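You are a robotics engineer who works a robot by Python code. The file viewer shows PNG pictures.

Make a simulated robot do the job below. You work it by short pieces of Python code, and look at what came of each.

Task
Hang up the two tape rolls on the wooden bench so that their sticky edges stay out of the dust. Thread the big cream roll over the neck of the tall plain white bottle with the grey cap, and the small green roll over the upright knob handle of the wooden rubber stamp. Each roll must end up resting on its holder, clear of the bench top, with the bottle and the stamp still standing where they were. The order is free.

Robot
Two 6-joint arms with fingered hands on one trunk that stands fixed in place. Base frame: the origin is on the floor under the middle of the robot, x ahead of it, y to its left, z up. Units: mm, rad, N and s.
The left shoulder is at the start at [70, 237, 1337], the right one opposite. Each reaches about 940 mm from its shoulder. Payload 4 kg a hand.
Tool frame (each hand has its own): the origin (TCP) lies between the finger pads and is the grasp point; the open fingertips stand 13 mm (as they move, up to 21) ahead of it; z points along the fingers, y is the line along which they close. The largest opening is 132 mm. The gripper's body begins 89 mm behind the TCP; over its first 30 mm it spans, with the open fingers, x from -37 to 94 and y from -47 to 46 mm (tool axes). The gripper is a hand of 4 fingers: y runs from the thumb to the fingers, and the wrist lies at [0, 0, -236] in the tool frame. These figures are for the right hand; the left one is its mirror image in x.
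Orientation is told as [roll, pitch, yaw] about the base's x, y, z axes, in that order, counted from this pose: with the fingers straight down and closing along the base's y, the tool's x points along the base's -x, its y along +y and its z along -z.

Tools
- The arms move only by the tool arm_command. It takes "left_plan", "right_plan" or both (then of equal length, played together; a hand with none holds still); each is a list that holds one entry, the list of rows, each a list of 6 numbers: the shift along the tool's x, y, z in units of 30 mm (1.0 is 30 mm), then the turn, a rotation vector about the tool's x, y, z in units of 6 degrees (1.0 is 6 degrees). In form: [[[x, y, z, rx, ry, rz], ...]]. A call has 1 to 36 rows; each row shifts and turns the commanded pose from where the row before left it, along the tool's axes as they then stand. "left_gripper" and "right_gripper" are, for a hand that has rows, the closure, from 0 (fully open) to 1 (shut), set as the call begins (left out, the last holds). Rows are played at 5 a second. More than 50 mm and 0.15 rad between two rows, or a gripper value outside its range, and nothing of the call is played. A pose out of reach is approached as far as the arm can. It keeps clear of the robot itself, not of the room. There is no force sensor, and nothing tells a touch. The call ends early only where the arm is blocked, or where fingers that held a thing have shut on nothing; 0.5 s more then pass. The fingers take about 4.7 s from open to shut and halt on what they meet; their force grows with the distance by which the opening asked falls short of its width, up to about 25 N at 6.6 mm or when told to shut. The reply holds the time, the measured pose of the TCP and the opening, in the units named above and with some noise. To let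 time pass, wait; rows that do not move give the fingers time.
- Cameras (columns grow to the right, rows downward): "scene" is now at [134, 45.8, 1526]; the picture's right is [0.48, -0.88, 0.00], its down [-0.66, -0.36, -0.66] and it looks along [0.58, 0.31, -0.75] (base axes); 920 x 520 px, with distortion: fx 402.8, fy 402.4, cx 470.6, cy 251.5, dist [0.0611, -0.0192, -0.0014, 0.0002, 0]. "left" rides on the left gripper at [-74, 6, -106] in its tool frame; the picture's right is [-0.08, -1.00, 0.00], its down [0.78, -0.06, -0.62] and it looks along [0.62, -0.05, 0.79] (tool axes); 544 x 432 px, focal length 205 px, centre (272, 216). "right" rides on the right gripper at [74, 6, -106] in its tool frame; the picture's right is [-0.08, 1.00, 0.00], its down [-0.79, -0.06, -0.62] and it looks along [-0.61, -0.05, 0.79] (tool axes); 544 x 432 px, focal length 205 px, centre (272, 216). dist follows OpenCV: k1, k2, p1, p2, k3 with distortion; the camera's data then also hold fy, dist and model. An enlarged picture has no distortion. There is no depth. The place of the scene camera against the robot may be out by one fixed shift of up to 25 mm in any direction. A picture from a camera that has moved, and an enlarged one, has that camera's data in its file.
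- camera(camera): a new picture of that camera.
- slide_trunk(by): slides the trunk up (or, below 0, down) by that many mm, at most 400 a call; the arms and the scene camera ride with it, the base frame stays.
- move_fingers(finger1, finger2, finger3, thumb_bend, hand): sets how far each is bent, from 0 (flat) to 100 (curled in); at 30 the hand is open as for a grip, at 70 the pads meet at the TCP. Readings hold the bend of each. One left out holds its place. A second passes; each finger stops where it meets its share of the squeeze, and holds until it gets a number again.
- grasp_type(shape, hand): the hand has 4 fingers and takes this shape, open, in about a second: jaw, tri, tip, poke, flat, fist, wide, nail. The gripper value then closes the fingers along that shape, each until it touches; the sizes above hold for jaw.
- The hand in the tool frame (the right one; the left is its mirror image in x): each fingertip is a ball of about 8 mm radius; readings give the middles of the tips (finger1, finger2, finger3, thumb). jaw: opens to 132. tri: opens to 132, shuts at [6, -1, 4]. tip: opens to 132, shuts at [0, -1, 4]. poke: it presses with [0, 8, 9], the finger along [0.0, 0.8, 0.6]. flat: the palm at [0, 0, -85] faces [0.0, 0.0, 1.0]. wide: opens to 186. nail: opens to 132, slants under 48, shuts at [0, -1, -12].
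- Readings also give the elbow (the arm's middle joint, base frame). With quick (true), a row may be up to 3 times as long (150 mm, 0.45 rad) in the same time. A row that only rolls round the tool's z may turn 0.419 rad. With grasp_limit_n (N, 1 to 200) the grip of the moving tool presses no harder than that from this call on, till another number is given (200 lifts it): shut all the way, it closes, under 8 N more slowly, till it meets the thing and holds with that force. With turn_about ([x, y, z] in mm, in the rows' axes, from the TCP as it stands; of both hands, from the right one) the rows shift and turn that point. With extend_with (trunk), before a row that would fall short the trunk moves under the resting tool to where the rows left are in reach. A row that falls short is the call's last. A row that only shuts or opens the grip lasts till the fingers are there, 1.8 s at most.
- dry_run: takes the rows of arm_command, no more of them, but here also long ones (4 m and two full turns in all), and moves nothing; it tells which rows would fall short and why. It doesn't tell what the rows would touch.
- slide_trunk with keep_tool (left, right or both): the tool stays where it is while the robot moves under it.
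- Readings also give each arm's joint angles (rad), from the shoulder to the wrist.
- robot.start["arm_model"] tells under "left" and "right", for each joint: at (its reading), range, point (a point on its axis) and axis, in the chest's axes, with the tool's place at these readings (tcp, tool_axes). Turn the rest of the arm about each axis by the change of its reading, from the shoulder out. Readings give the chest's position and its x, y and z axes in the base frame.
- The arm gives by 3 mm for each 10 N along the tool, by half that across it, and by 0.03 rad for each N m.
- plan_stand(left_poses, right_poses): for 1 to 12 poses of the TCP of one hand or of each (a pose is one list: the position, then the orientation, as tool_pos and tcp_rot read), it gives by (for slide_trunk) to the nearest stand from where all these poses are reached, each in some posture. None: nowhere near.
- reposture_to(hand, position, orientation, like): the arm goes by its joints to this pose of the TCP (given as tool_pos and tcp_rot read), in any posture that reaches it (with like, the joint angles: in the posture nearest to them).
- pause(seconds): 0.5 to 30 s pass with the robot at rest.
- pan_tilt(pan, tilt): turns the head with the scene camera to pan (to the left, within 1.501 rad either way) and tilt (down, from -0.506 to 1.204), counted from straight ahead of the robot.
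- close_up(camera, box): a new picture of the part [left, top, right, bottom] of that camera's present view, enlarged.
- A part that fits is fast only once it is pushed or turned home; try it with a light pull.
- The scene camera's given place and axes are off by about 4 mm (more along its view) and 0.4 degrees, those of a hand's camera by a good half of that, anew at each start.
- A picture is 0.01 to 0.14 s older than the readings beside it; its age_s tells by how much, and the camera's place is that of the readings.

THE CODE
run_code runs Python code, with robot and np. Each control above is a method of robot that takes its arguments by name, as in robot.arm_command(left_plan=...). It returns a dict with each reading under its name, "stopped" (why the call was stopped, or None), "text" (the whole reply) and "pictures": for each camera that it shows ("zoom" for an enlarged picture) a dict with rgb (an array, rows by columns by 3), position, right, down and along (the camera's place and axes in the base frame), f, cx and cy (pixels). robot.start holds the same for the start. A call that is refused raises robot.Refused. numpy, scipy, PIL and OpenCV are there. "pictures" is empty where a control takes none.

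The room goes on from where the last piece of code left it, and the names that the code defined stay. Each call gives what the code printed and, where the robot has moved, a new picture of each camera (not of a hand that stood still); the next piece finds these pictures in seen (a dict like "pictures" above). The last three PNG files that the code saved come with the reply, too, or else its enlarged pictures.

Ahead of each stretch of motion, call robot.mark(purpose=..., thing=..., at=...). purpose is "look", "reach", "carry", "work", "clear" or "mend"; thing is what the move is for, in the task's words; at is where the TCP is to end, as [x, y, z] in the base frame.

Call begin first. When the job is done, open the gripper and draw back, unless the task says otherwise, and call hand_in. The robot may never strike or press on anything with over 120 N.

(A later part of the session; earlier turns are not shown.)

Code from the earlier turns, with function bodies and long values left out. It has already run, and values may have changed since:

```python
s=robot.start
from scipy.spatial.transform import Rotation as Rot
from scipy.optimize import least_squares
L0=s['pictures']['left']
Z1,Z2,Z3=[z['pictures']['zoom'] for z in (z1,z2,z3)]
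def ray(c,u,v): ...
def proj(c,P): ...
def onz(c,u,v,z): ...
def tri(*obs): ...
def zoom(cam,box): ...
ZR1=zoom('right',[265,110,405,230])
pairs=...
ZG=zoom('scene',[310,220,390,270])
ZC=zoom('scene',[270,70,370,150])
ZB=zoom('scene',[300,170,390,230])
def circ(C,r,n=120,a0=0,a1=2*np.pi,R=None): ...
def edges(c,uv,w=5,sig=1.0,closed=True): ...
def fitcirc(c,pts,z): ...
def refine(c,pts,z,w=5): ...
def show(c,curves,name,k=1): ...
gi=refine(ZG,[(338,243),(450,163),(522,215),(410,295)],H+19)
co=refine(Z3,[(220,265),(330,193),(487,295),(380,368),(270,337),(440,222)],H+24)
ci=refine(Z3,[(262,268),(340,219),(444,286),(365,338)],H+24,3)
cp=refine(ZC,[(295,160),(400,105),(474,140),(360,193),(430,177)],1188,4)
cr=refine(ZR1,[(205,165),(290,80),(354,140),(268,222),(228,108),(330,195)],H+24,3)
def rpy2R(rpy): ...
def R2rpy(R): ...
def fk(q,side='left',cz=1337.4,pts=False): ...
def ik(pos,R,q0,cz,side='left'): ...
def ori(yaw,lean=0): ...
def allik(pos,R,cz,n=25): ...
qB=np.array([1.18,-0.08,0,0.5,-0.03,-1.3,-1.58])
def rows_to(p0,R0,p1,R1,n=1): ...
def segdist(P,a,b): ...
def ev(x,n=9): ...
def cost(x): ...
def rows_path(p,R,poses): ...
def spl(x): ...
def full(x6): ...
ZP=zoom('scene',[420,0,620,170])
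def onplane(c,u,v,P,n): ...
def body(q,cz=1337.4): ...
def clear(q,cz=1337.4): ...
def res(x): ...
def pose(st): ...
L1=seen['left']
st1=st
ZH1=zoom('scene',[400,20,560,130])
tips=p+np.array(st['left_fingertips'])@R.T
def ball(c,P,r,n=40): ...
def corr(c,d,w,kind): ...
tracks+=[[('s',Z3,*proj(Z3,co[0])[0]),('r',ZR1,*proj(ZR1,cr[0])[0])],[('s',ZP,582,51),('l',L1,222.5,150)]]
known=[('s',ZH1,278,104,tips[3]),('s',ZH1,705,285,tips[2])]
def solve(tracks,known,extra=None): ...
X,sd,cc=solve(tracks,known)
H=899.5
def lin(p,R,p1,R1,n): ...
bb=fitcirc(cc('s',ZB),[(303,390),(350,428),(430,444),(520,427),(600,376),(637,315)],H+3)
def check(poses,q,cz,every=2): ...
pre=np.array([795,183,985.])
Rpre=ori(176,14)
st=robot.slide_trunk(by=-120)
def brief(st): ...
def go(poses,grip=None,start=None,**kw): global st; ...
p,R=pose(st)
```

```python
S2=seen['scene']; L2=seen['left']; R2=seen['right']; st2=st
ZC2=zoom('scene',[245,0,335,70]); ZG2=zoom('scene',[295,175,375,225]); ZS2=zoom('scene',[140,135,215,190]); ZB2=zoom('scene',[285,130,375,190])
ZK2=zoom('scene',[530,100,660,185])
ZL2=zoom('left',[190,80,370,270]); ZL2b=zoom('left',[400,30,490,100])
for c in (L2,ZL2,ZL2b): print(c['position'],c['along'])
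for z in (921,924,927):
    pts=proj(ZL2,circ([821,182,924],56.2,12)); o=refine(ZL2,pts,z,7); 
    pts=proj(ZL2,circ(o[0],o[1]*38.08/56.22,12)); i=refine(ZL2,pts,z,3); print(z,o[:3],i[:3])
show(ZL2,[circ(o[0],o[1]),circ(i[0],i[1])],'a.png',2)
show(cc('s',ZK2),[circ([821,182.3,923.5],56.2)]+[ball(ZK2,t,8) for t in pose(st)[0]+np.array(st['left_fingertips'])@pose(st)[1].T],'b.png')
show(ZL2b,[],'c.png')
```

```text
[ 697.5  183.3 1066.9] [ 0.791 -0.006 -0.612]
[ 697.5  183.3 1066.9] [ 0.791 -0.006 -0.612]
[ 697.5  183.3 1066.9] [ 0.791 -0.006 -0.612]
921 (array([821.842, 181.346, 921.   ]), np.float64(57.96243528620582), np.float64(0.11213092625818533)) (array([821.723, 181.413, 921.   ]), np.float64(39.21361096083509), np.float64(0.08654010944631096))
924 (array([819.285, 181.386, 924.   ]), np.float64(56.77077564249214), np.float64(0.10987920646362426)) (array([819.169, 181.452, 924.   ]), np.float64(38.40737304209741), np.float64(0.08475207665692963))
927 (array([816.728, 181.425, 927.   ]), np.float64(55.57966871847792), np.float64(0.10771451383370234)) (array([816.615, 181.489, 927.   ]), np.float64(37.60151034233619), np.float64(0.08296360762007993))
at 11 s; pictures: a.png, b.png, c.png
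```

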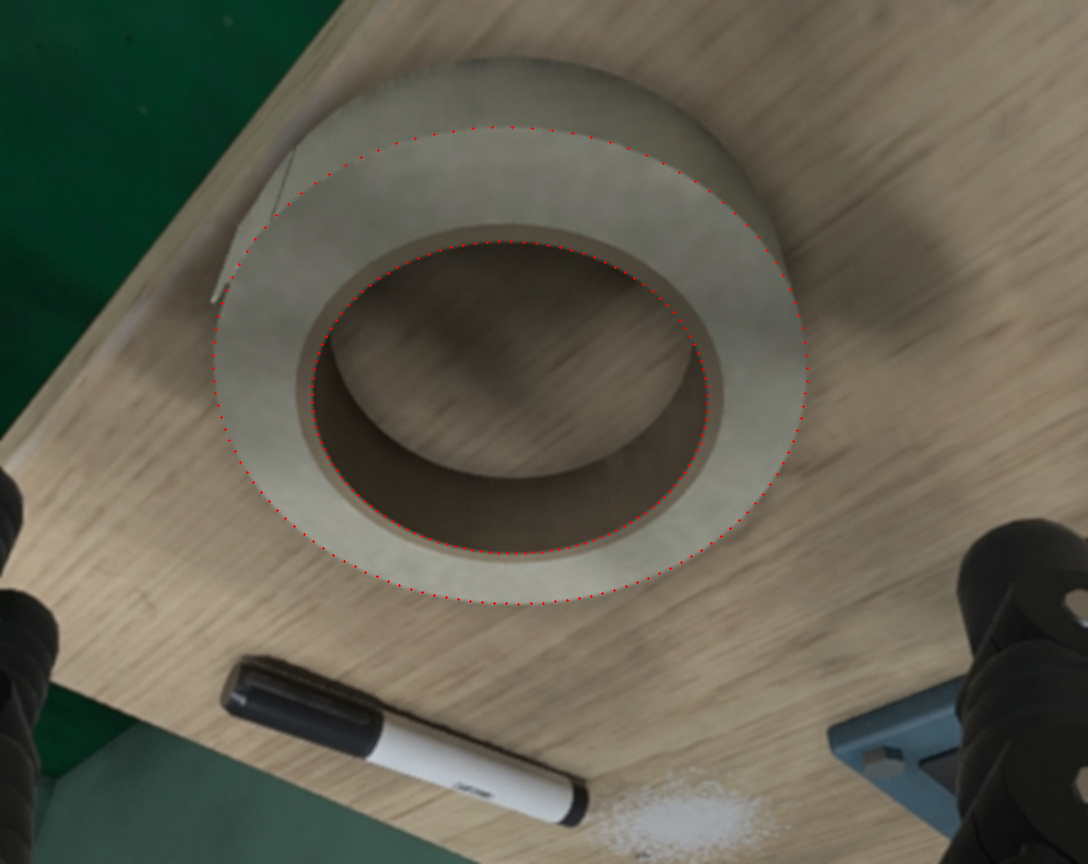

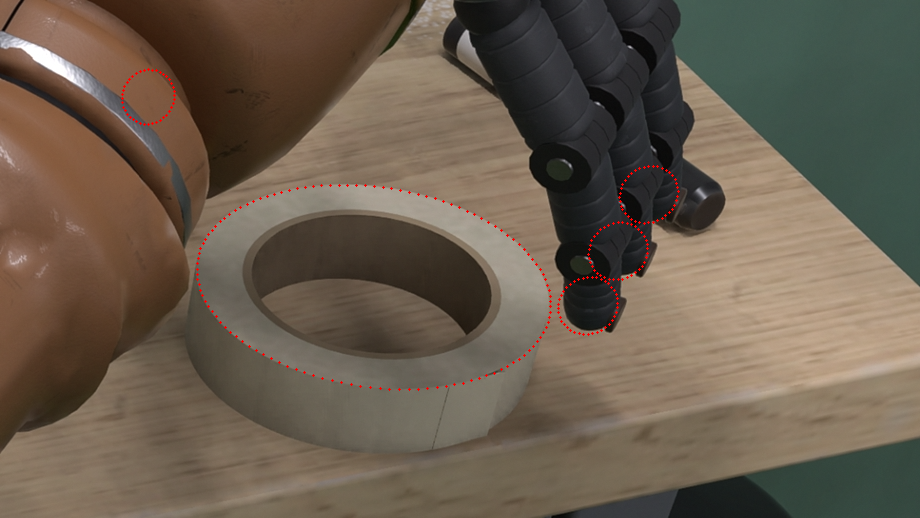

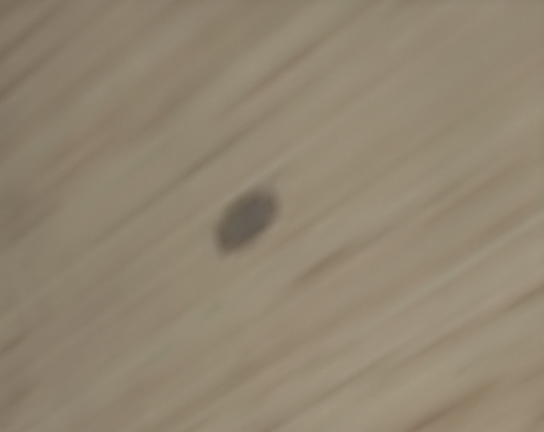

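```python
def camintool(c,st):
    p,R=pose(st); return R.T@(c['position']-p), R.T@np.stack([c['right'],c['down'],c['along']],1)
CT=[camintool(L0,s),camintool(L1,st1),camintool(L2,st2)]
for a,b in CT: print(a,Rot.from_matrix(b).as_rotvec())
gp=np.array([817.8,181.8,925.5])
robot.mark(purpose='reach',thing='big cream tape roll',at=gp.tolist())
p,R=pose(st)
def bez(P,ts):
    P=np.array(P,float); out=[]
    for t in ts:
        Q=P.copy()
        while len(Q)>1: Q=Q[:-1]*(1-t)+Q[1:]*t
        out.append(Q[0])
    return out
def curve(P,R0,R1,ts):
    rv=Rot.from_matrix(R0.T@R1).as_rotvec()
    return [(q,R0@Rot.from_rotvec(rv*t).as_matrix()) for q,t in zip(bez(P,ts),ts)]
go(curve([p,gp+[-6,0,30],gp],R,Rpre,[.18,.42,.64,.82,.94,1]))
```

```text
[ -73.2      5.295 -105.405] [-0.506  0.546 -1.581]
[ -73.35     5.486 -106.294] [-0.504  0.547 -1.58 ]
[ -72.417    6.205 -105.403] [-0.508  0.546 -1.582]
{'t': 13.0, 'stopped': None, 'left_tool_pos': [820.8, 182.4, 927.0], 'left_tcp_rot': [0.002, 0.244, 3.068], 'left_finger_gap': 131.9, 'left_bend': [30.0, 30.0, 30.0, 30.0], 'left_fingertips': [[-23.1, 74.3, 5.3], [-0.5, 74.1, 5.1], [23.2, 73.8, 4.6], [0.3, -76.4, 3.7]], 'left_joint angles': [1.276, -0.073, 0.0, 0.426, -0.017, -1.456, -1.578], 'chest position': [0.6, 1.0, 1217.3], 'trunk travel left (down, up)': [-700.0, 240.0]}
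at 13 s; pictures: scene, left
```

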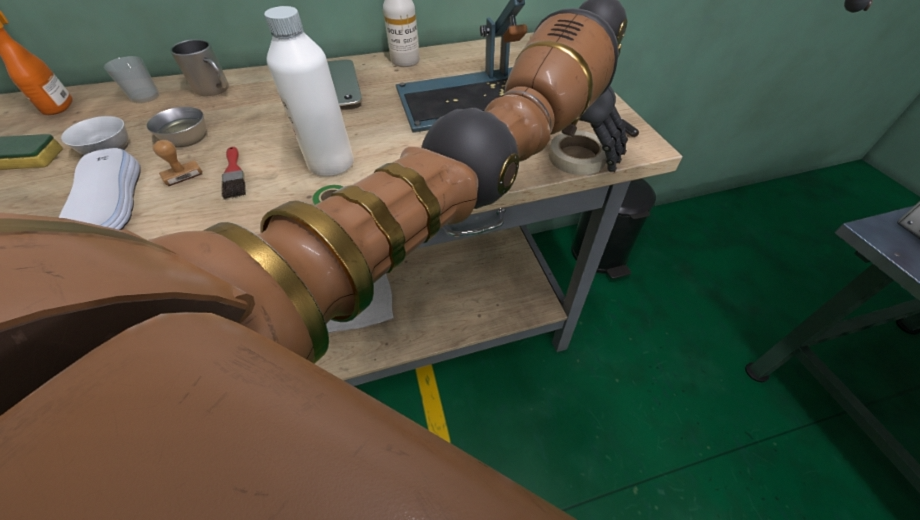

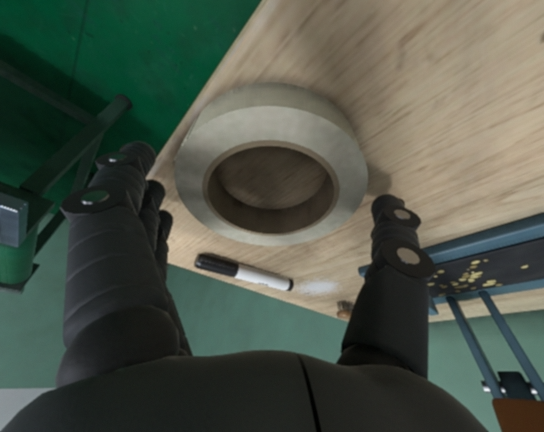

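```python
L3=seen['left']; st3=st
CT.append(camintool(L3,st3)); print(CT[-1][0])
ZL3=zoom('left',[160,70,390,260]); ZK3=zoom('scene',[530,100,660,185])
for z in (922,924.5,927):
    o=refine(ZL3,proj(ZL3,circ([819.5,181.5,924.5],56.4,12)),z,7)
    i=refine(ZL3,proj(ZL3,circ(o[0],o[1]*38.08/56.22,12)),z,3); print(z,o[:3],i[:3])
tips=pose(st)[0]+np.array(st['left_fingertips'])@pose(st)[1].T; print(tips)
show(ZL3,[circ(o[0],o[1]),circ(i[0],i[1])],'a.png',2)
show(cc('s',ZK3),[circ([821,182.3,923.5],56.2)]+[ball(ZK3,t,8) for t in tips],'b.png')
```

```text
[ -73.995    5.278 -105.491]
922 (array([821.836, 181.725, 922.   ]), np.float64(58.78129479197054), np.float64(0.12404061753188245)) (array([821.703, 181.737, 922.   ]), np.float64(39.78826268843092), np.float64(0.05777886354838557))
924.5 (array([819.083, 181.799, 924.5  ]), np.float64(57.138007677292705), np.float64(0.1184475642523779)) (array([818.96 , 181.809, 924.5  ]), np.float64(38.67547221232881), np.float64(0.05582815316851253))
927 (array([816.334, 181.877, 927.   ]), np.float64(55.49770820594064), np.float64(0.11499259968986308)) (array([816.215, 181.887, 927.   ]), np.float64(37.564970399350095), np.float64(0.0512426391585592))
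[[794.222 109.847 916.421]
 [816.06  108.438 922.074]
 [838.898 107.056 928.284]
 [827.635 258.496 923.334]]
at 13 s; pictures: a.png, b.png
```

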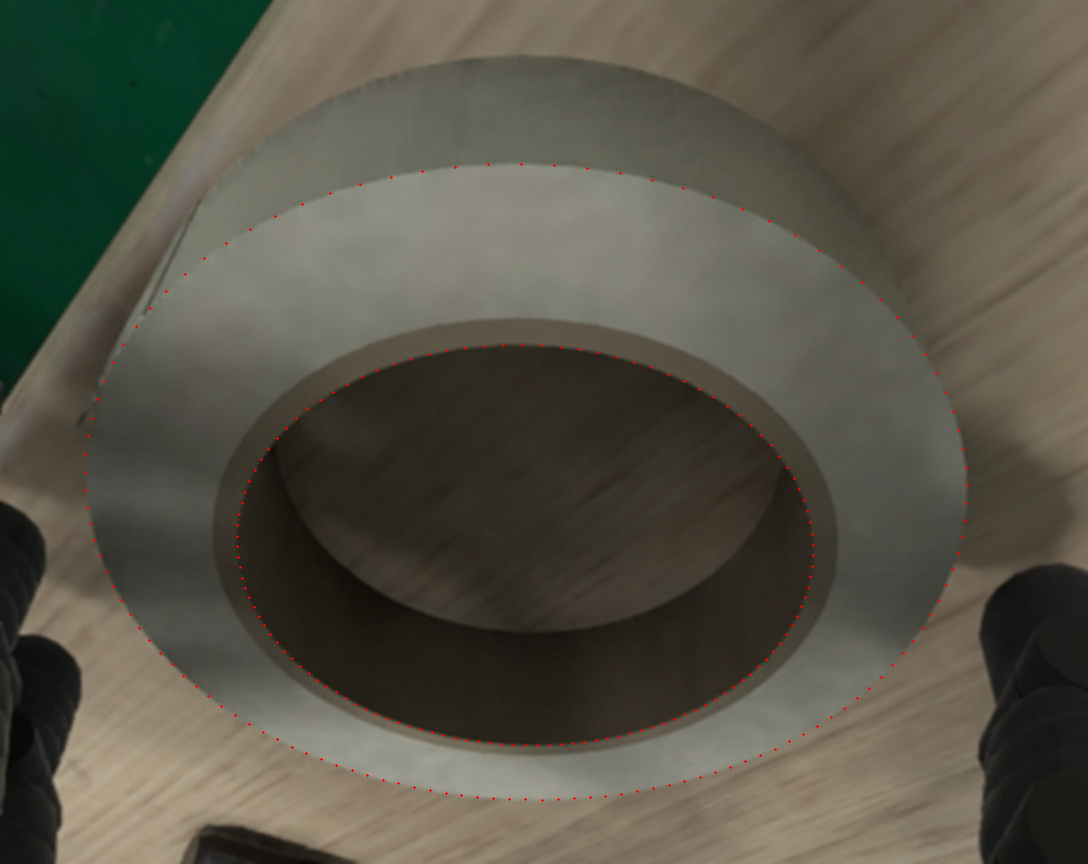

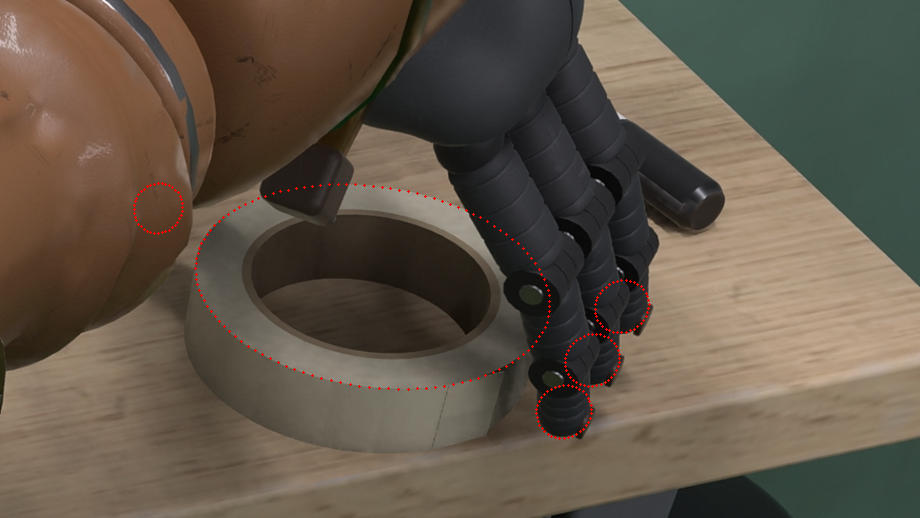

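```python
robot.mark(purpose='reach',thing='big cream tape roll',at=[816.8,181.4,925.3])
p,R=pose(st); d=R.T@np.array([-3.3,-1.2,-1.5])/30
st=robot.arm_command(left_plan=[[[*map(float,d),0,0,0]]+[[0]*6]*6],left_gripper=1.0,grasp_limit_n=15)
brief(st)
```

```text
{'t': 14.9, 'stopped': None, 'left_tool_pos': [816.9, 180.9, 925.4], 'left_tcp_rot': [0.002, 0.244, 3.068], 'left_finger_gap': 103.7, 'left_bend': [40.0, 38.0, 42.0, 37.0], 'left_fingertips': [[-23.2, 56.8, 5.2], [0.1, 61.7, 5.3], [23.0, 54.1, 5.2], [0.6, -67.3, 4.1]], 'left_joint angles': [1.244, -0.077, 0.0, 0.482, -0.021, -1.482, -1.576], 'chest position': [0.6, 0.9, 1217.3], 'trunk travel left (down, up)': [-700.0, 240.0]}
at 15 s; pictures: scene, left
```

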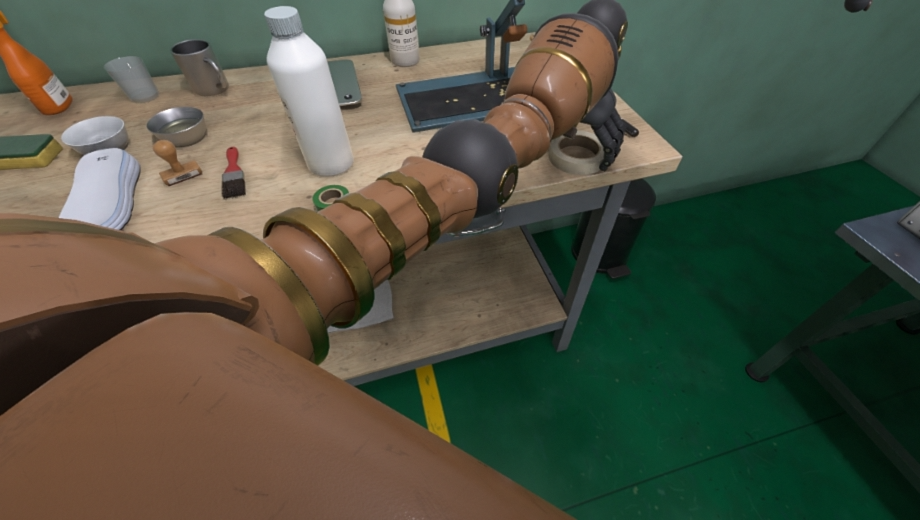

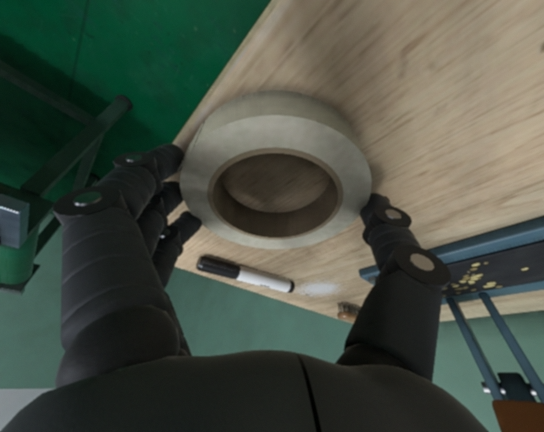

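```python
L4=seen['left']; st4=st
CT.append(camintool(L4,st4)); print(CT[-1][0])
ZL4=zoom('left',[130,70,420,270]); ZK4=zoom('scene',[545,115,645,180]); ZL4b=zoom('left',[135,130,255,260])
tips=pose(st)[0]+np.array(st['left_fingertips'])@pose(st)[1].T; print(tips)
for z in (926,):
    o=refine(ZL4,proj(ZL4,circ([818,183,926],56.2,12)),z,7)
    i=refine(ZL4,proj(ZL4,circ(o[0],o[1]*38.08/56.22,12)),z,3); print(z,o[:3],i[:3])
print(np.linalg.norm((tips-o[0])[:,:2],axis=1))
show(ZL4b,[circ(o[0],o[1])]+[ball(ZL4b,t,8) for t in tips],'a.png',2)
show(cc('s',ZK4),[ball(ZK4,t,8) for t in tips],'b.png')
ZR4=zoom('right',[300,130,400,210]); show(ZR4,[],'c.png',2)
```

```text
[ -73.832    6.858 -104.829]
[[791.497 125.808 914.859]
 [813.707 119.257 920.401]
 [836.407 125.205 926.016]
 [823.449 247.891 921.436]]
926 (array([815.907, 181.521, 926.   ]), np.float64(55.76597265296281), np.float64(0.11545736647911653)) (array([815.795, 181.523, 926.   ]), np.float64(37.71125751325845), np.float64(0.06378573838053825))
[60.825 62.302 59.931 66.798]
at 15 s; pictures: a.png, b.png, c.png
```

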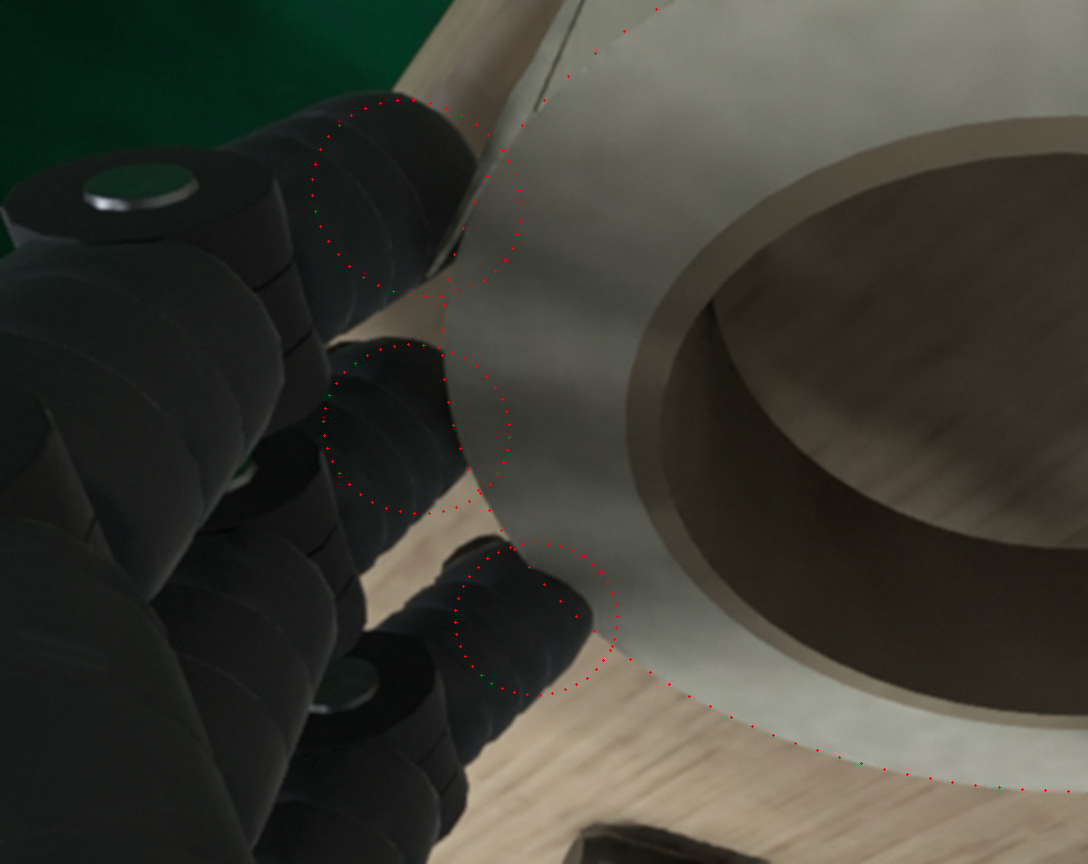

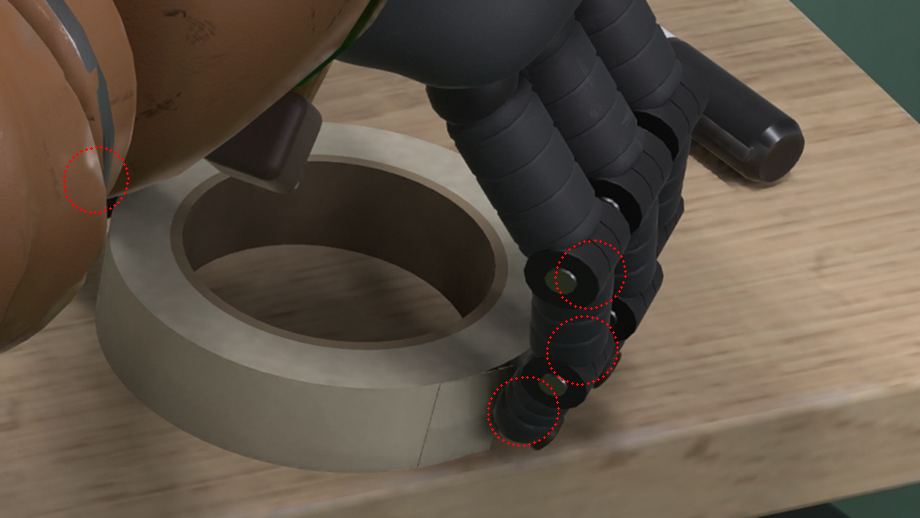

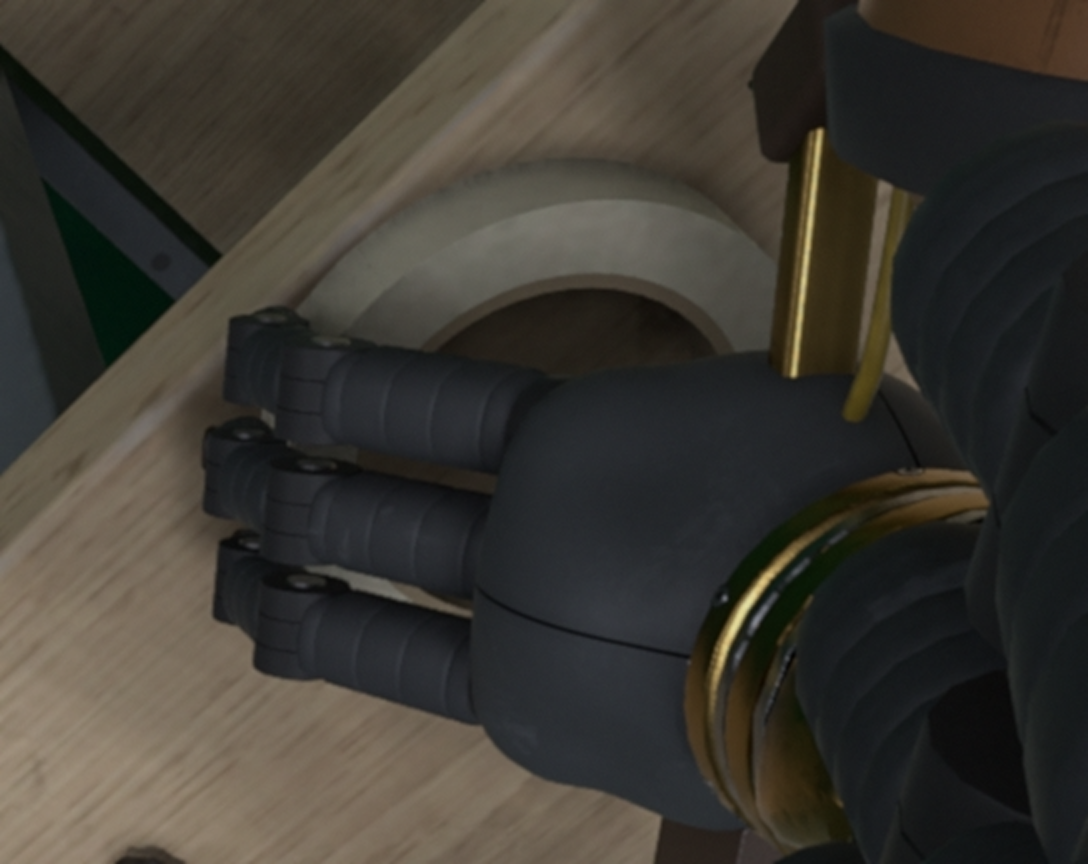

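```python
def tcp_from_cam(c):
    M=np.stack([c['right'],c['down'],c['along']],1); R=M@CR.T; R=Rot.from_matrix(R).as_matrix(); return c['position']-R@CP,R
CP=np.mean([a for a,b in CT],0); CR=Rot.from_matrix([b for a,b in CT]).mean().as_matrix()
c=cc('s',ZC2); cp2=refine(c,proj(c,circ([568,600,1164],22.9,16)),1164,4); print(cp2[:3]); show(c,[circ(cp2[0],cp2[1]),circ([568,600,1164],22.9,20)],'a.png')
c=cc('s',ZG2); go2=refine(c,proj(c,circ([479.9,517.5,918.5],30.9,16)),918.5,8); print(go2[:3]); show(c,[circ(go2[0],go2[1])],'b.png')
c=cc('s',ZC); show(c,[circ([568,600,z],r,60) for z,r in [(1164,22.9),(1136,23.5),(1105,38),(1090,43.3)]],'c.png')
p,R=pose(st)
for cz in (1357,1397):
    print(cz,ik(np.array([566,598,1205.]),ori(205,14),[.7,.8,0,1.2,.7,-1.9,-1],cz),ik(np.array([566,598,1205.]),ori(185,14),[.7,.8,0,1.2,.7,-1.9,-1],cz))
```

```text
(array([ 567.738,  601.092, 1164.   ]), np.float64(23.165352304690856), np.float64(0.36473397150010634))
(array([479.224, 517.593, 918.5  ]), np.float64(30.918101697273304), np.float64(0.06534769679253394))
1357 (array([ 0.745,  0.949,  0.   ,  1.486,  0.804, -2.007, -1.272]), np.float64(9.487209809783572)) (array([ 0.773,  0.957,  0.   ,  1.431,  0.877, -2.007, -1.622]), np.float64(2.686837450360529))
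1397 (array([ 0.68 ,  0.931,  0.   ,  1.48 ,  0.788, -1.964, -1.268]), np.float64(3.930883938215858e-13)) (array([ 0.674,  0.968,  0.   ,  1.443,  0.902, -1.925, -1.606]), np.float64(1.1499715827729674e-12))
at 15 s; pictures: a.png, b.png, c.png
```

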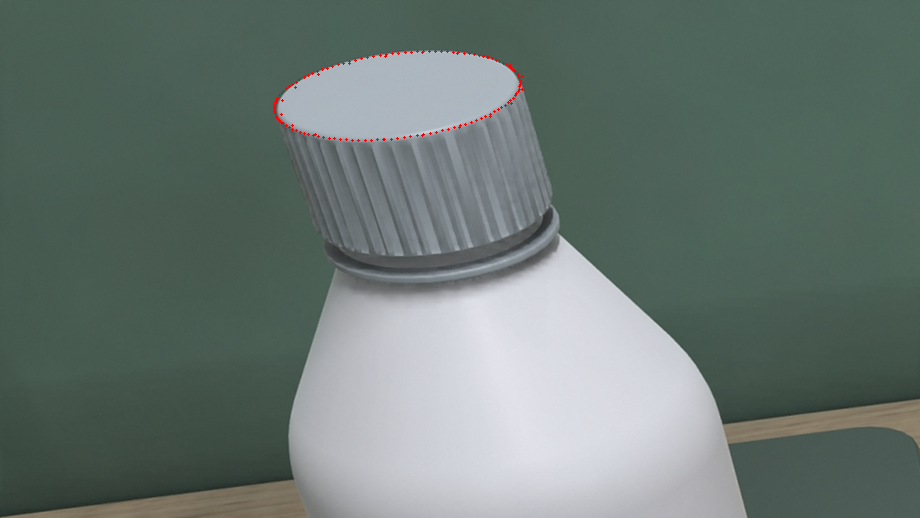

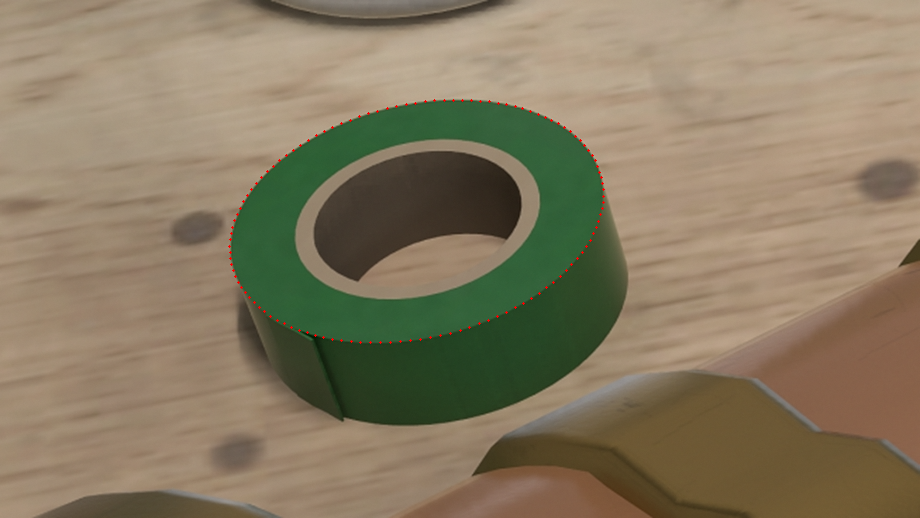

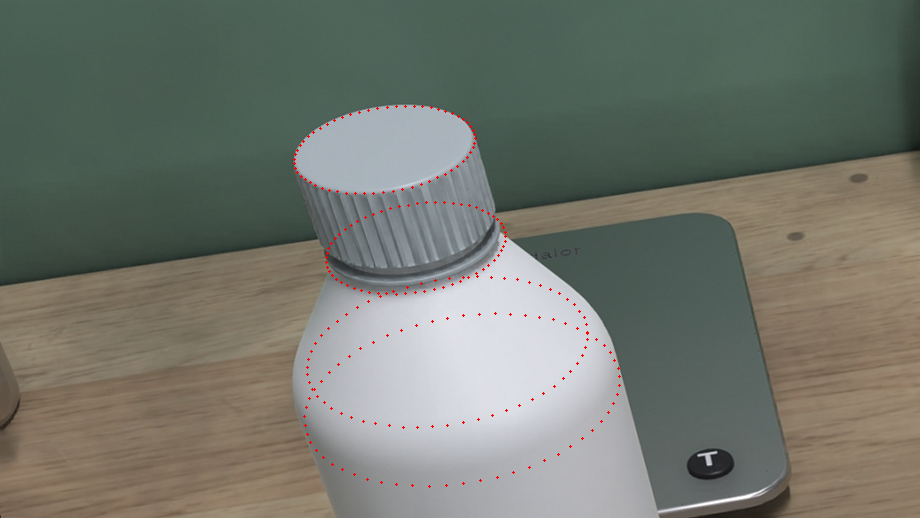

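```python
robot.mark(purpose='carry',thing='big cream tape roll',at=[566,598,1137])
p,R=pose(st)
path=curve([p,p+[-8,0,45],[725,235,985]],R,ori(180,14),[.06,.16,.3,.46,.62,.78,.91,1])
check(path,st['left_joint angles'],1217.3)
go(path)
```

```text
[816. 181. 931.] [ 1.24 -0.08  0.    0.51 -0.02 -1.5  -1.57] 0.0 elb [ 418.  209. 1131.] lev 68.0 bot 301.0
[805. 186. 950.] [ 1.18 -0.07  0.    0.68 -0.03 -1.62 -1.56] 0.0 elb [ 412.  210. 1112.] lev 60.0 bot 298.0
[778. 202. 970.] [ 1.08 -0.06  0.    0.94 -0.03 -1.78 -1.56] 0.0 elb [ 400.  216. 1077.] lev 63.0 bot 288.0
[739. 226. 982.] [ 0.97 -0.02  0.    1.2  -0.01 -1.93 -1.57] 0.0 elb [ 384.  229. 1042.] lev 84.0 bot 272.0
[725. 235. 985.] [ 0.94 -0.    0.    1.28 -0.   -1.98 -1.57] 0.0 elb [ 378.  235. 1031.] lev 95.0 bot 264.0
{'t': 17.0, 'stopped': None, 'left_tool_pos': [723.6, 236.7, 985.9], 'left_tcp_rot': [0.003, 0.25, -3.139], 'left_finger_gap': 98.8, 'left_bend': [41.0, 39.0, 42.0, 39.0], 'left_fingertips': [[-22.6, 56.1, 5.2], [0.1, 58.7, 6.4], [23.0, 53.6, 6.2], [-0.3, -63.3, 3.3]], 'left_joint angles': [0.934, 0.0, 0.0, 1.304, 0.002, -1.988, -1.569], 'chest position': [0.5, 1.1, 1217.3], 'trunk travel left (down, up)': [-700.0, 240.0]}
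at 17 s; pictures: scene, left
```

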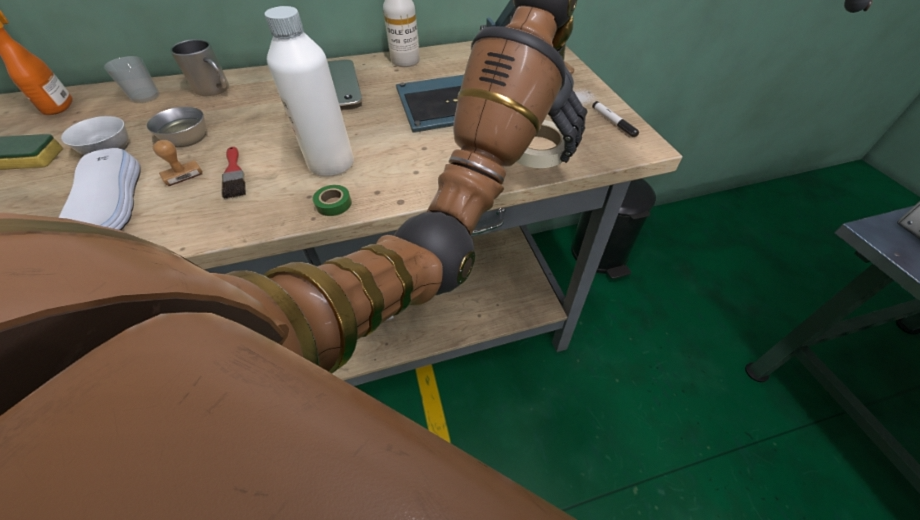

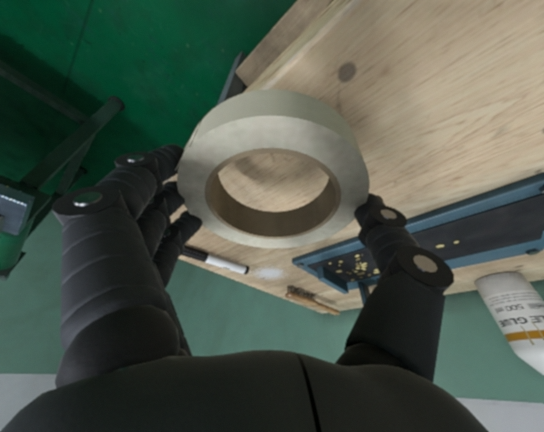

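```python
L5=seen['left']; st5=st
CT.append(camintool(L5,st5)); print(CT[-1][0]); CP=np.mean([a for a,b in CT],0); CR=Rot.from_matrix([b for a,b in CT]).mean().as_matrix()
def intool(c):
    c=dict(c); c['position']=CP.copy(); c['right'],c['down'],c['along']=CR.T; return c
def basis(n):
    n=n/np.linalg.norm(n); a=np.cross([0,1.,0],n); a/=np.linalg.norm(a); return np.stack([a,np.cross(n,a),n],1)
def ringfit(c,C,n,radii,ws=(5,3,2)):
    C=np.array(C,float); n=np.array(n,float)
    for w in ws:
        Bm=basis(n); obs=[]
        for r in radii:
            pts,g=edges(c,proj(c,circ(C,r,150,R=Bm)),w); pts=pts[g>np.percentile(g,20)]
            obs.append(np.array([ray(c,u,v)[1] for u,v in pts]))
        def f(x):
            nn=Bm@[x[3],x[4],1]; out=[]
            for D,r in zip(obs,radii):
                P=c['position']+D*(((x[:3]-c['position'])@nn)/(D@nn))[:,None]; out.append(np.linalg.norm(P-x[:3],axis=1)-r)
            return np.concatenate(out)
        r_=least_squares(f,[*C,0,0],loss='cauchy',f_scale=.2); C=r_.x[:3]; n=Bm@[r_.x[3],r_.x[4],1]; n/=np.linalg.norm(n)
    return C,n,np.median(abs(r_.fun))
p4,R4=tcp_from_cam(L4)
a4=ringfit(intool(ZL4),R4.T@(np.array([815.9,181.5,926])-p4),R4.T@[0,0,1],(56.2,38.05)); print(a4)
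ZL5=zoom('left',[130,70,420,270])
a5=ringfit(intool(ZL5),a4[0]+[0,1,0],a4[1],(56.2,38.05)); print(a5, pose(st)[1]@a5[1])
T=np.array(st['left_fingertips']); print('tip height over top',(T-a5[0])@a5[1],'radial',np.linalg.norm(np.cross(T-a5[0],a5[1]),axis=1))
show(intool(ZL5),[circ(a5[0],r,R=basis(a5[1])) for r in (56.2,38.05)],'a.png',2)
ZL5b=zoom('left',[330,160,430,260]); show(ZL5b,[],'b.png',2)
ZK5=zoom('scene',[510,110,610,180]); show(ZK5,[],'c.png')
```

```text
[ -74.451    4.962 -105.382]
(array([-0.081, -1.614, -0.361]), array([ 0.242,  0.002, -0.97 ]), np.float64(0.07577443998373923))
(array([-0.252, -0.129, -0.638]), array([ 0.256,  0.009, -0.967]), np.float64(0.11064384730545385)) [ 0.009 -0.006  1.   ]
tip height over top [-10.851  -6.166  -0.147  -4.405] radial [59.812 58.928 58.942 63.14 ]
at 17 s; pictures: a.png, b.png, c.png
```

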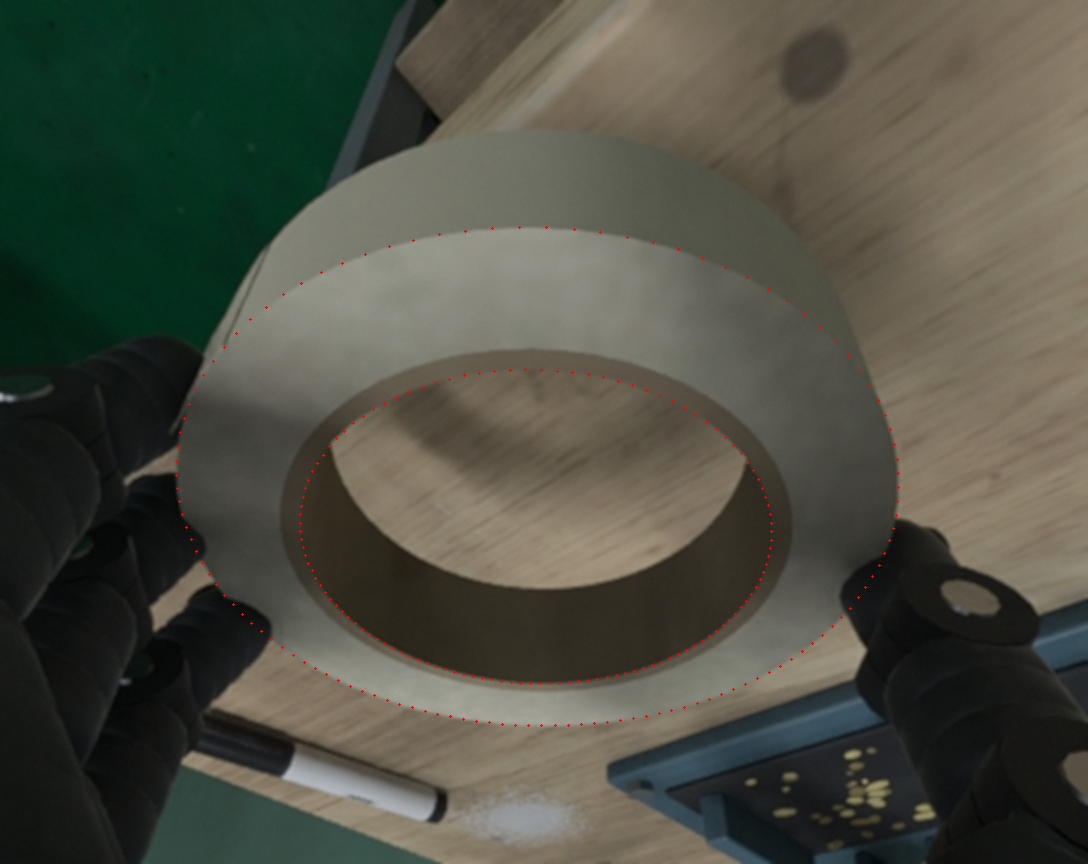

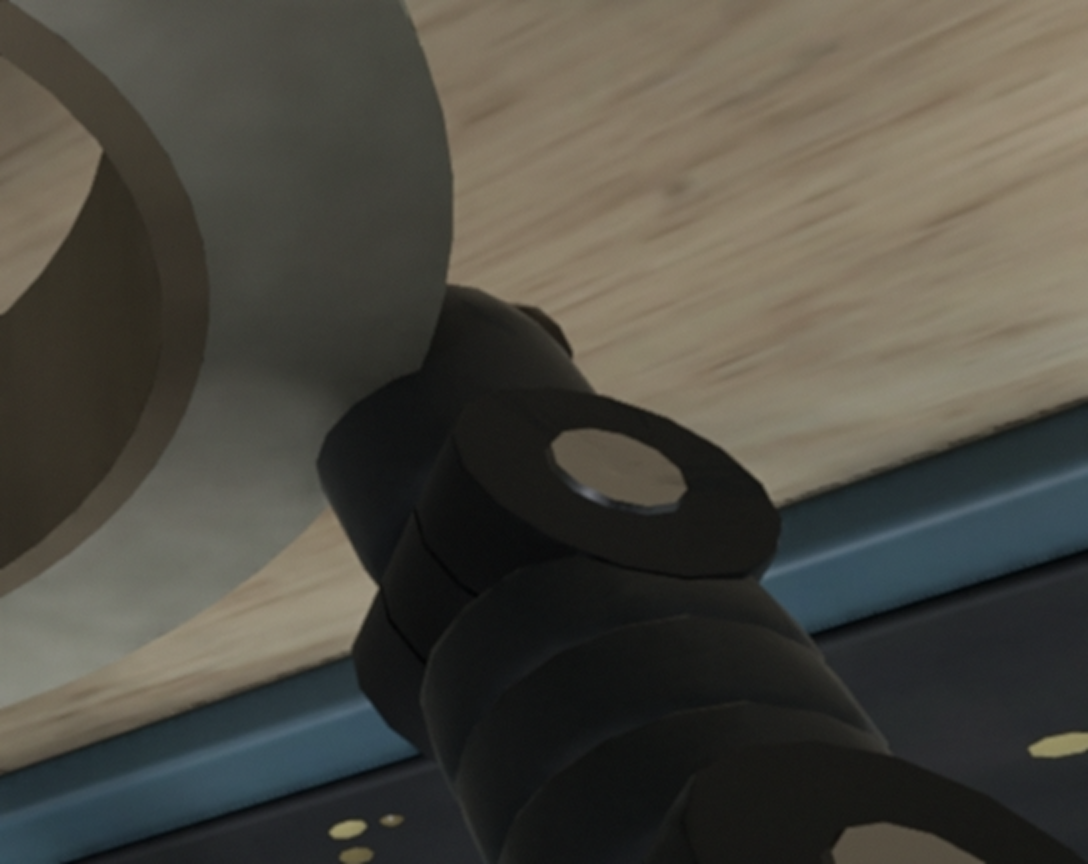

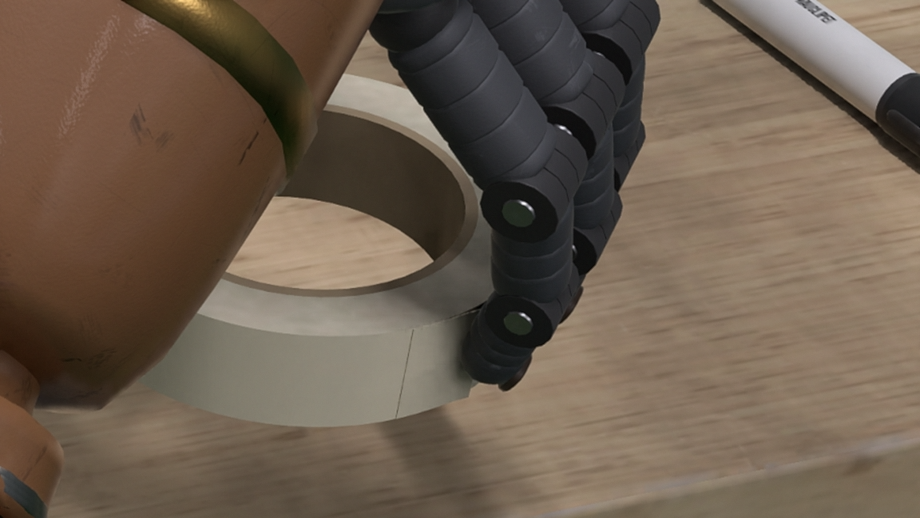

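```python
p,R=pose(st)
above=np.array([568,600,1208.]); Rb=ori(205,14)
tsn=[.04,.11,.2,.3,.4,.5,.6,.7,.79,.87,.93,.98,1]
q=check(curve([p+[0,0,200],[690,450,1222],above],R,Rb,tsn),st['left_joint angles'],1417.3)
print([clear(st['left_joint angles'],cz)[0].min().round() for cz in range(1217,1418,25)])
```

```text
[ 721.  254. 1189.] [ 0.93  0.04  0.    1.31  0.03 -1.99 -1.56] 0.0 elb [ 376.  249. 1229.] lev 63.0 bot 250.0
[ 707.  319. 1198.] [ 0.92  0.17  0.    1.34  0.13 -2.01 -1.54] 6.7 elb [ 369.  298. 1228.] lev 65.0 bot 188.0
[ 683.  397. 1207.] [ 0.89  0.35  0.    1.38  0.27 -2.01 -1.49] 13.0 elb [ 350.  359. 1229.] lev 98.0 bot 112.0
[ 651.  470. 1211.] [ 0.83  0.54  0.    1.43  0.43 -2.01 -1.42] 11.3 elb [ 319.  419. 1233.] lev 163.0 bot 44.0
[ 615.  534. 1212.] [ 0.77  0.71  0.    1.45  0.58 -2.01 -1.36] 1.8 elb [ 282.  469. 1244.] lev 229.0 bot 6.0
[ 585.  579. 1210.] [ 0.7   0.85  0.    1.46  0.71 -1.96 -1.3 ] 0.0 elb [ 246.  506. 1257.] lev 280.0 bot 12.0
[ 568.  600. 1208.] [ 0.65  0.93  0.    1.47  0.79 -1.92 -1.27] 0.0 elb [ 224.  524. 1265.] lev 306.0 bot 11.0
[np.float64(98.0), np.float64(94.0), np.float64(91.0), np.float64(85.0), np.float64(78.0), np.float64(68.0), np.float64(62.0), np.float64(60.0), np.float64(63.0)]
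at 17 s; pictures: none, as the robot has not moved
```

```python
check(curve([p+[0,0,230],[695,455,1212],above],R,Rb,tsn),st['left_joint angles'],1447.3)
robot.mark(purpose='carry',thing='big cream tape roll',at=[568,600,1137])
st=robot.slide_trunk(by=230); brief(st)
if st['left_finger_gap']>92:
    p,R=pose(st); go(curve([p,[695,455,1212],above],R,Rb,tsn))
```

```text
[ 721.  254. 1216.] [ 0.93  0.04  0.    1.31  0.03 -1.99 -1.56] 0.0 elb [ 375.  249. 1258.] lev 71.0 bot 255.0
[ 708.  321. 1214.] [ 0.9   0.17  0.    1.35  0.13 -2.   -1.54] 0.0 elb [ 366.  298. 1253.] lev 63.0 bot 191.0
[ 685.  400. 1213.] [ 0.86  0.35  0.    1.38  0.27 -2.   -1.49] 0.0 elb [ 345.  358. 1250.] lev 99.0 bot 115.0
[ 654.  472. 1211.] [ 0.8   0.52  0.    1.41  0.42 -1.99 -1.43] 0.0 elb [ 314.  416. 1253.] lev 162.0 bot 48.0
[ 617.  536. 1210.] [ 0.72  0.7   0.    1.44  0.58 -1.95 -1.36] 0.0 elb [ 273.  468. 1262.] lev 229.0 bot 6.0
[ 585.  579. 1209.] [ 0.63  0.85  0.    1.46  0.72 -1.9  -1.29] 0.0 elb [ 235.  506. 1275.] lev 280.0 bot 11.0
[ 568.  600. 1208.] [ 0.58  0.93  0.    1.47  0.8  -1.86 -1.26] 0.0 elb [ 213.  524. 1285.] lev 306.0 bot 11.0
{'t': 20.1, 'stopped': None, 'left_tool_pos': [724.4, 237.3, 1215.8], 'left_tcp_rot': [0.002, 0.244, -3.137], 'left_finger_gap': 98.8, 'left_bend': [41.0, 39.0, 42.0, 39.0], 'left_fingertips': [[-22.6, 56.1, 5.2], [0.1, 58.7, 6.4], [23.0, 53.6, 6.2], [-0.3, -63.3, 3.3]], 'left_joint angles': [0.935, -0.002, 0.0, 1.295, 0.0, -1.986, -1.567], 'chest position': [1.9, 1.0, 1447.6], 'trunk travel left (down, up)': [-930.0, 10.0]}
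{'t': 23.9, 'stopped': None, 'left_tool_pos': [566.5, 598.8, 1209.2], 'left_tcp_rot': [-0.007, 0.242, -2.707], 'left_finger_gap': 99.1, 'left_bend': [41.0, 39.0, 42.0, 39.0], 'left_fingertips': [[-22.6, 56.1, 5.2], [0.2, 59.3, 6.6], [22.4, 54.0, 4.2], [-0.3, -63.3, 3.3]], 'left_joint angles': [0.574, 0.934, 0.0, 1.487, 0.799, -1.866, -1.251], 'chest position': [1.8, 1.3, 1447.6], 'trunk travel left (down, up)': [-930.0, 10.0]}
at 24 s; pictures: scene, right, left
```

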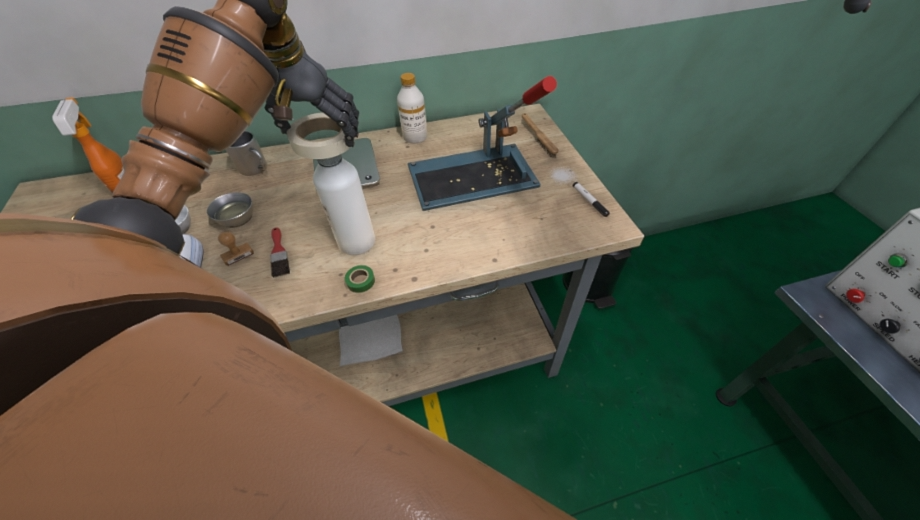

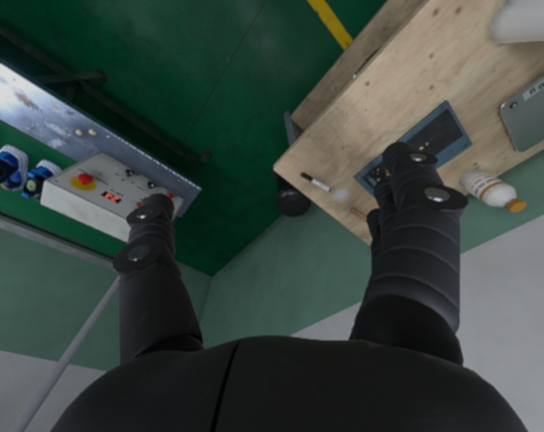

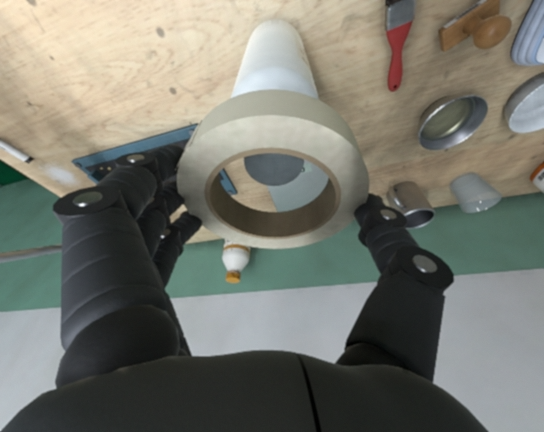

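```python
L6=seen['left']; S6=seen['scene']; st6=st
def addct(c,st):
    global CP,CR
    CT.append(camintool(c,st)); CP=np.mean([a for a,b in CT],0); CR=Rot.from_matrix([b for a,b in CT]).mean().as_matrix()
addct(L6,st)
ZS6=zoom('scene',[205,220,275,275]); ZG6=zoom('scene',[320,255,400,305]); ZLS6=zoom('left',[425,0,525,80])
ZL6=zoom('left',[130,70,420,270]); ZL6b=zoom('left',[225,130,325,210]); ZK6=zoom('scene',[265,100,385,200])
pt,Rt=tcp_from_cam(L6); print(pt)
a6=ringfit(intool(ZL6),a5[0],a5[1],(56.2,38.05)); print(a6,'world',pt+Rt@a6[0],Rt@a6[1])
uv=proj(ZL6b,circ([568,600,1164],23,60,np.radians(25-80),np.radians(25+80)))
pts,g=edges(ZL6b,uv,12,closed=False)
for z in (1162,1164,1166): print(fitcirc(ZL6b,pts,z))
f=fitcirc(ZL6b,pts,1164)
show(ZL6b,[circ(f[0],f[1])],'a.png',2)
c=cc('s',ZK6); b6=ringfit(c,pt+Rt@a6[0],Rt@a6[1],(56.2,38.05),(8,4,2)); print('scene roll',b6)
show(c,[circ(b6[0],56.2,R=basis(b6[1])),circ([568,600,1164],23)],'b.png')
# bottle shoulder profile from the low scene view
c=cc('s',ZC2)
for uv in [(560,235),(620,292),(660,328),(685,353),(705,382),(717,410),(336,270),(318,325),(303,372),(293,405),(289,435)]:
    o,d=ray(c,*uv); t=((np.array([568,600.5])-o[:2])@d[:2])/(d[:2]@d[:2]); P=o+t*d; print(uv,round(P[2],1),round(np.linalg.norm(P[:2]-[568,600.5]),1))
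show(c,[circ([567.7,601,z],38.05,100) for z in (1112,)],'c.png')
```

```text
[ 566.781  599.472 1208.674]
(array([-0.239, -0.124, -0.604]), array([ 0.252,  0.009, -0.968]), np.float64(0.07690238080800782)) world [ 566.389  599.424 1209.204] [ 0.019 -0.007  1.   ]
(array([ 570.802,  602.652, 1162.   ]), np.float64(23.35158355251563), np.float64(0.03226682946638171))
(array([ 569.448,  601.904, 1164.   ]), np.float64(22.996439457297157), np.float64(0.03177628898986029))
(array([ 568.095,  601.156, 1166.   ]), np.float64(22.64129480740179), np.float64(0.031285715983822016))
scene roll (array([ 558.676,  591.706, 1214.063]), array([ 0.046, -0.021,  0.999]), np.float64(0.39719651719864757))
(560, 235) 1134.8 21.7
(620, 292) 1122.5 30.2
(660, 328) 1114.5 36.2
(685, 353) 1108.9 39.8
(705, 382) 1102.6 42.3
(717, 410) 1096.5 43.3
(336, 270) 1134.7 22.5
(318, 325) 1125.3 29.3
(303, 372) 1117.1 35.2
(293, 405) 1111.3 39.3
(289, 435) 1105.7 42.1
at 24 s; pictures: a.png, b.png, c.png
```

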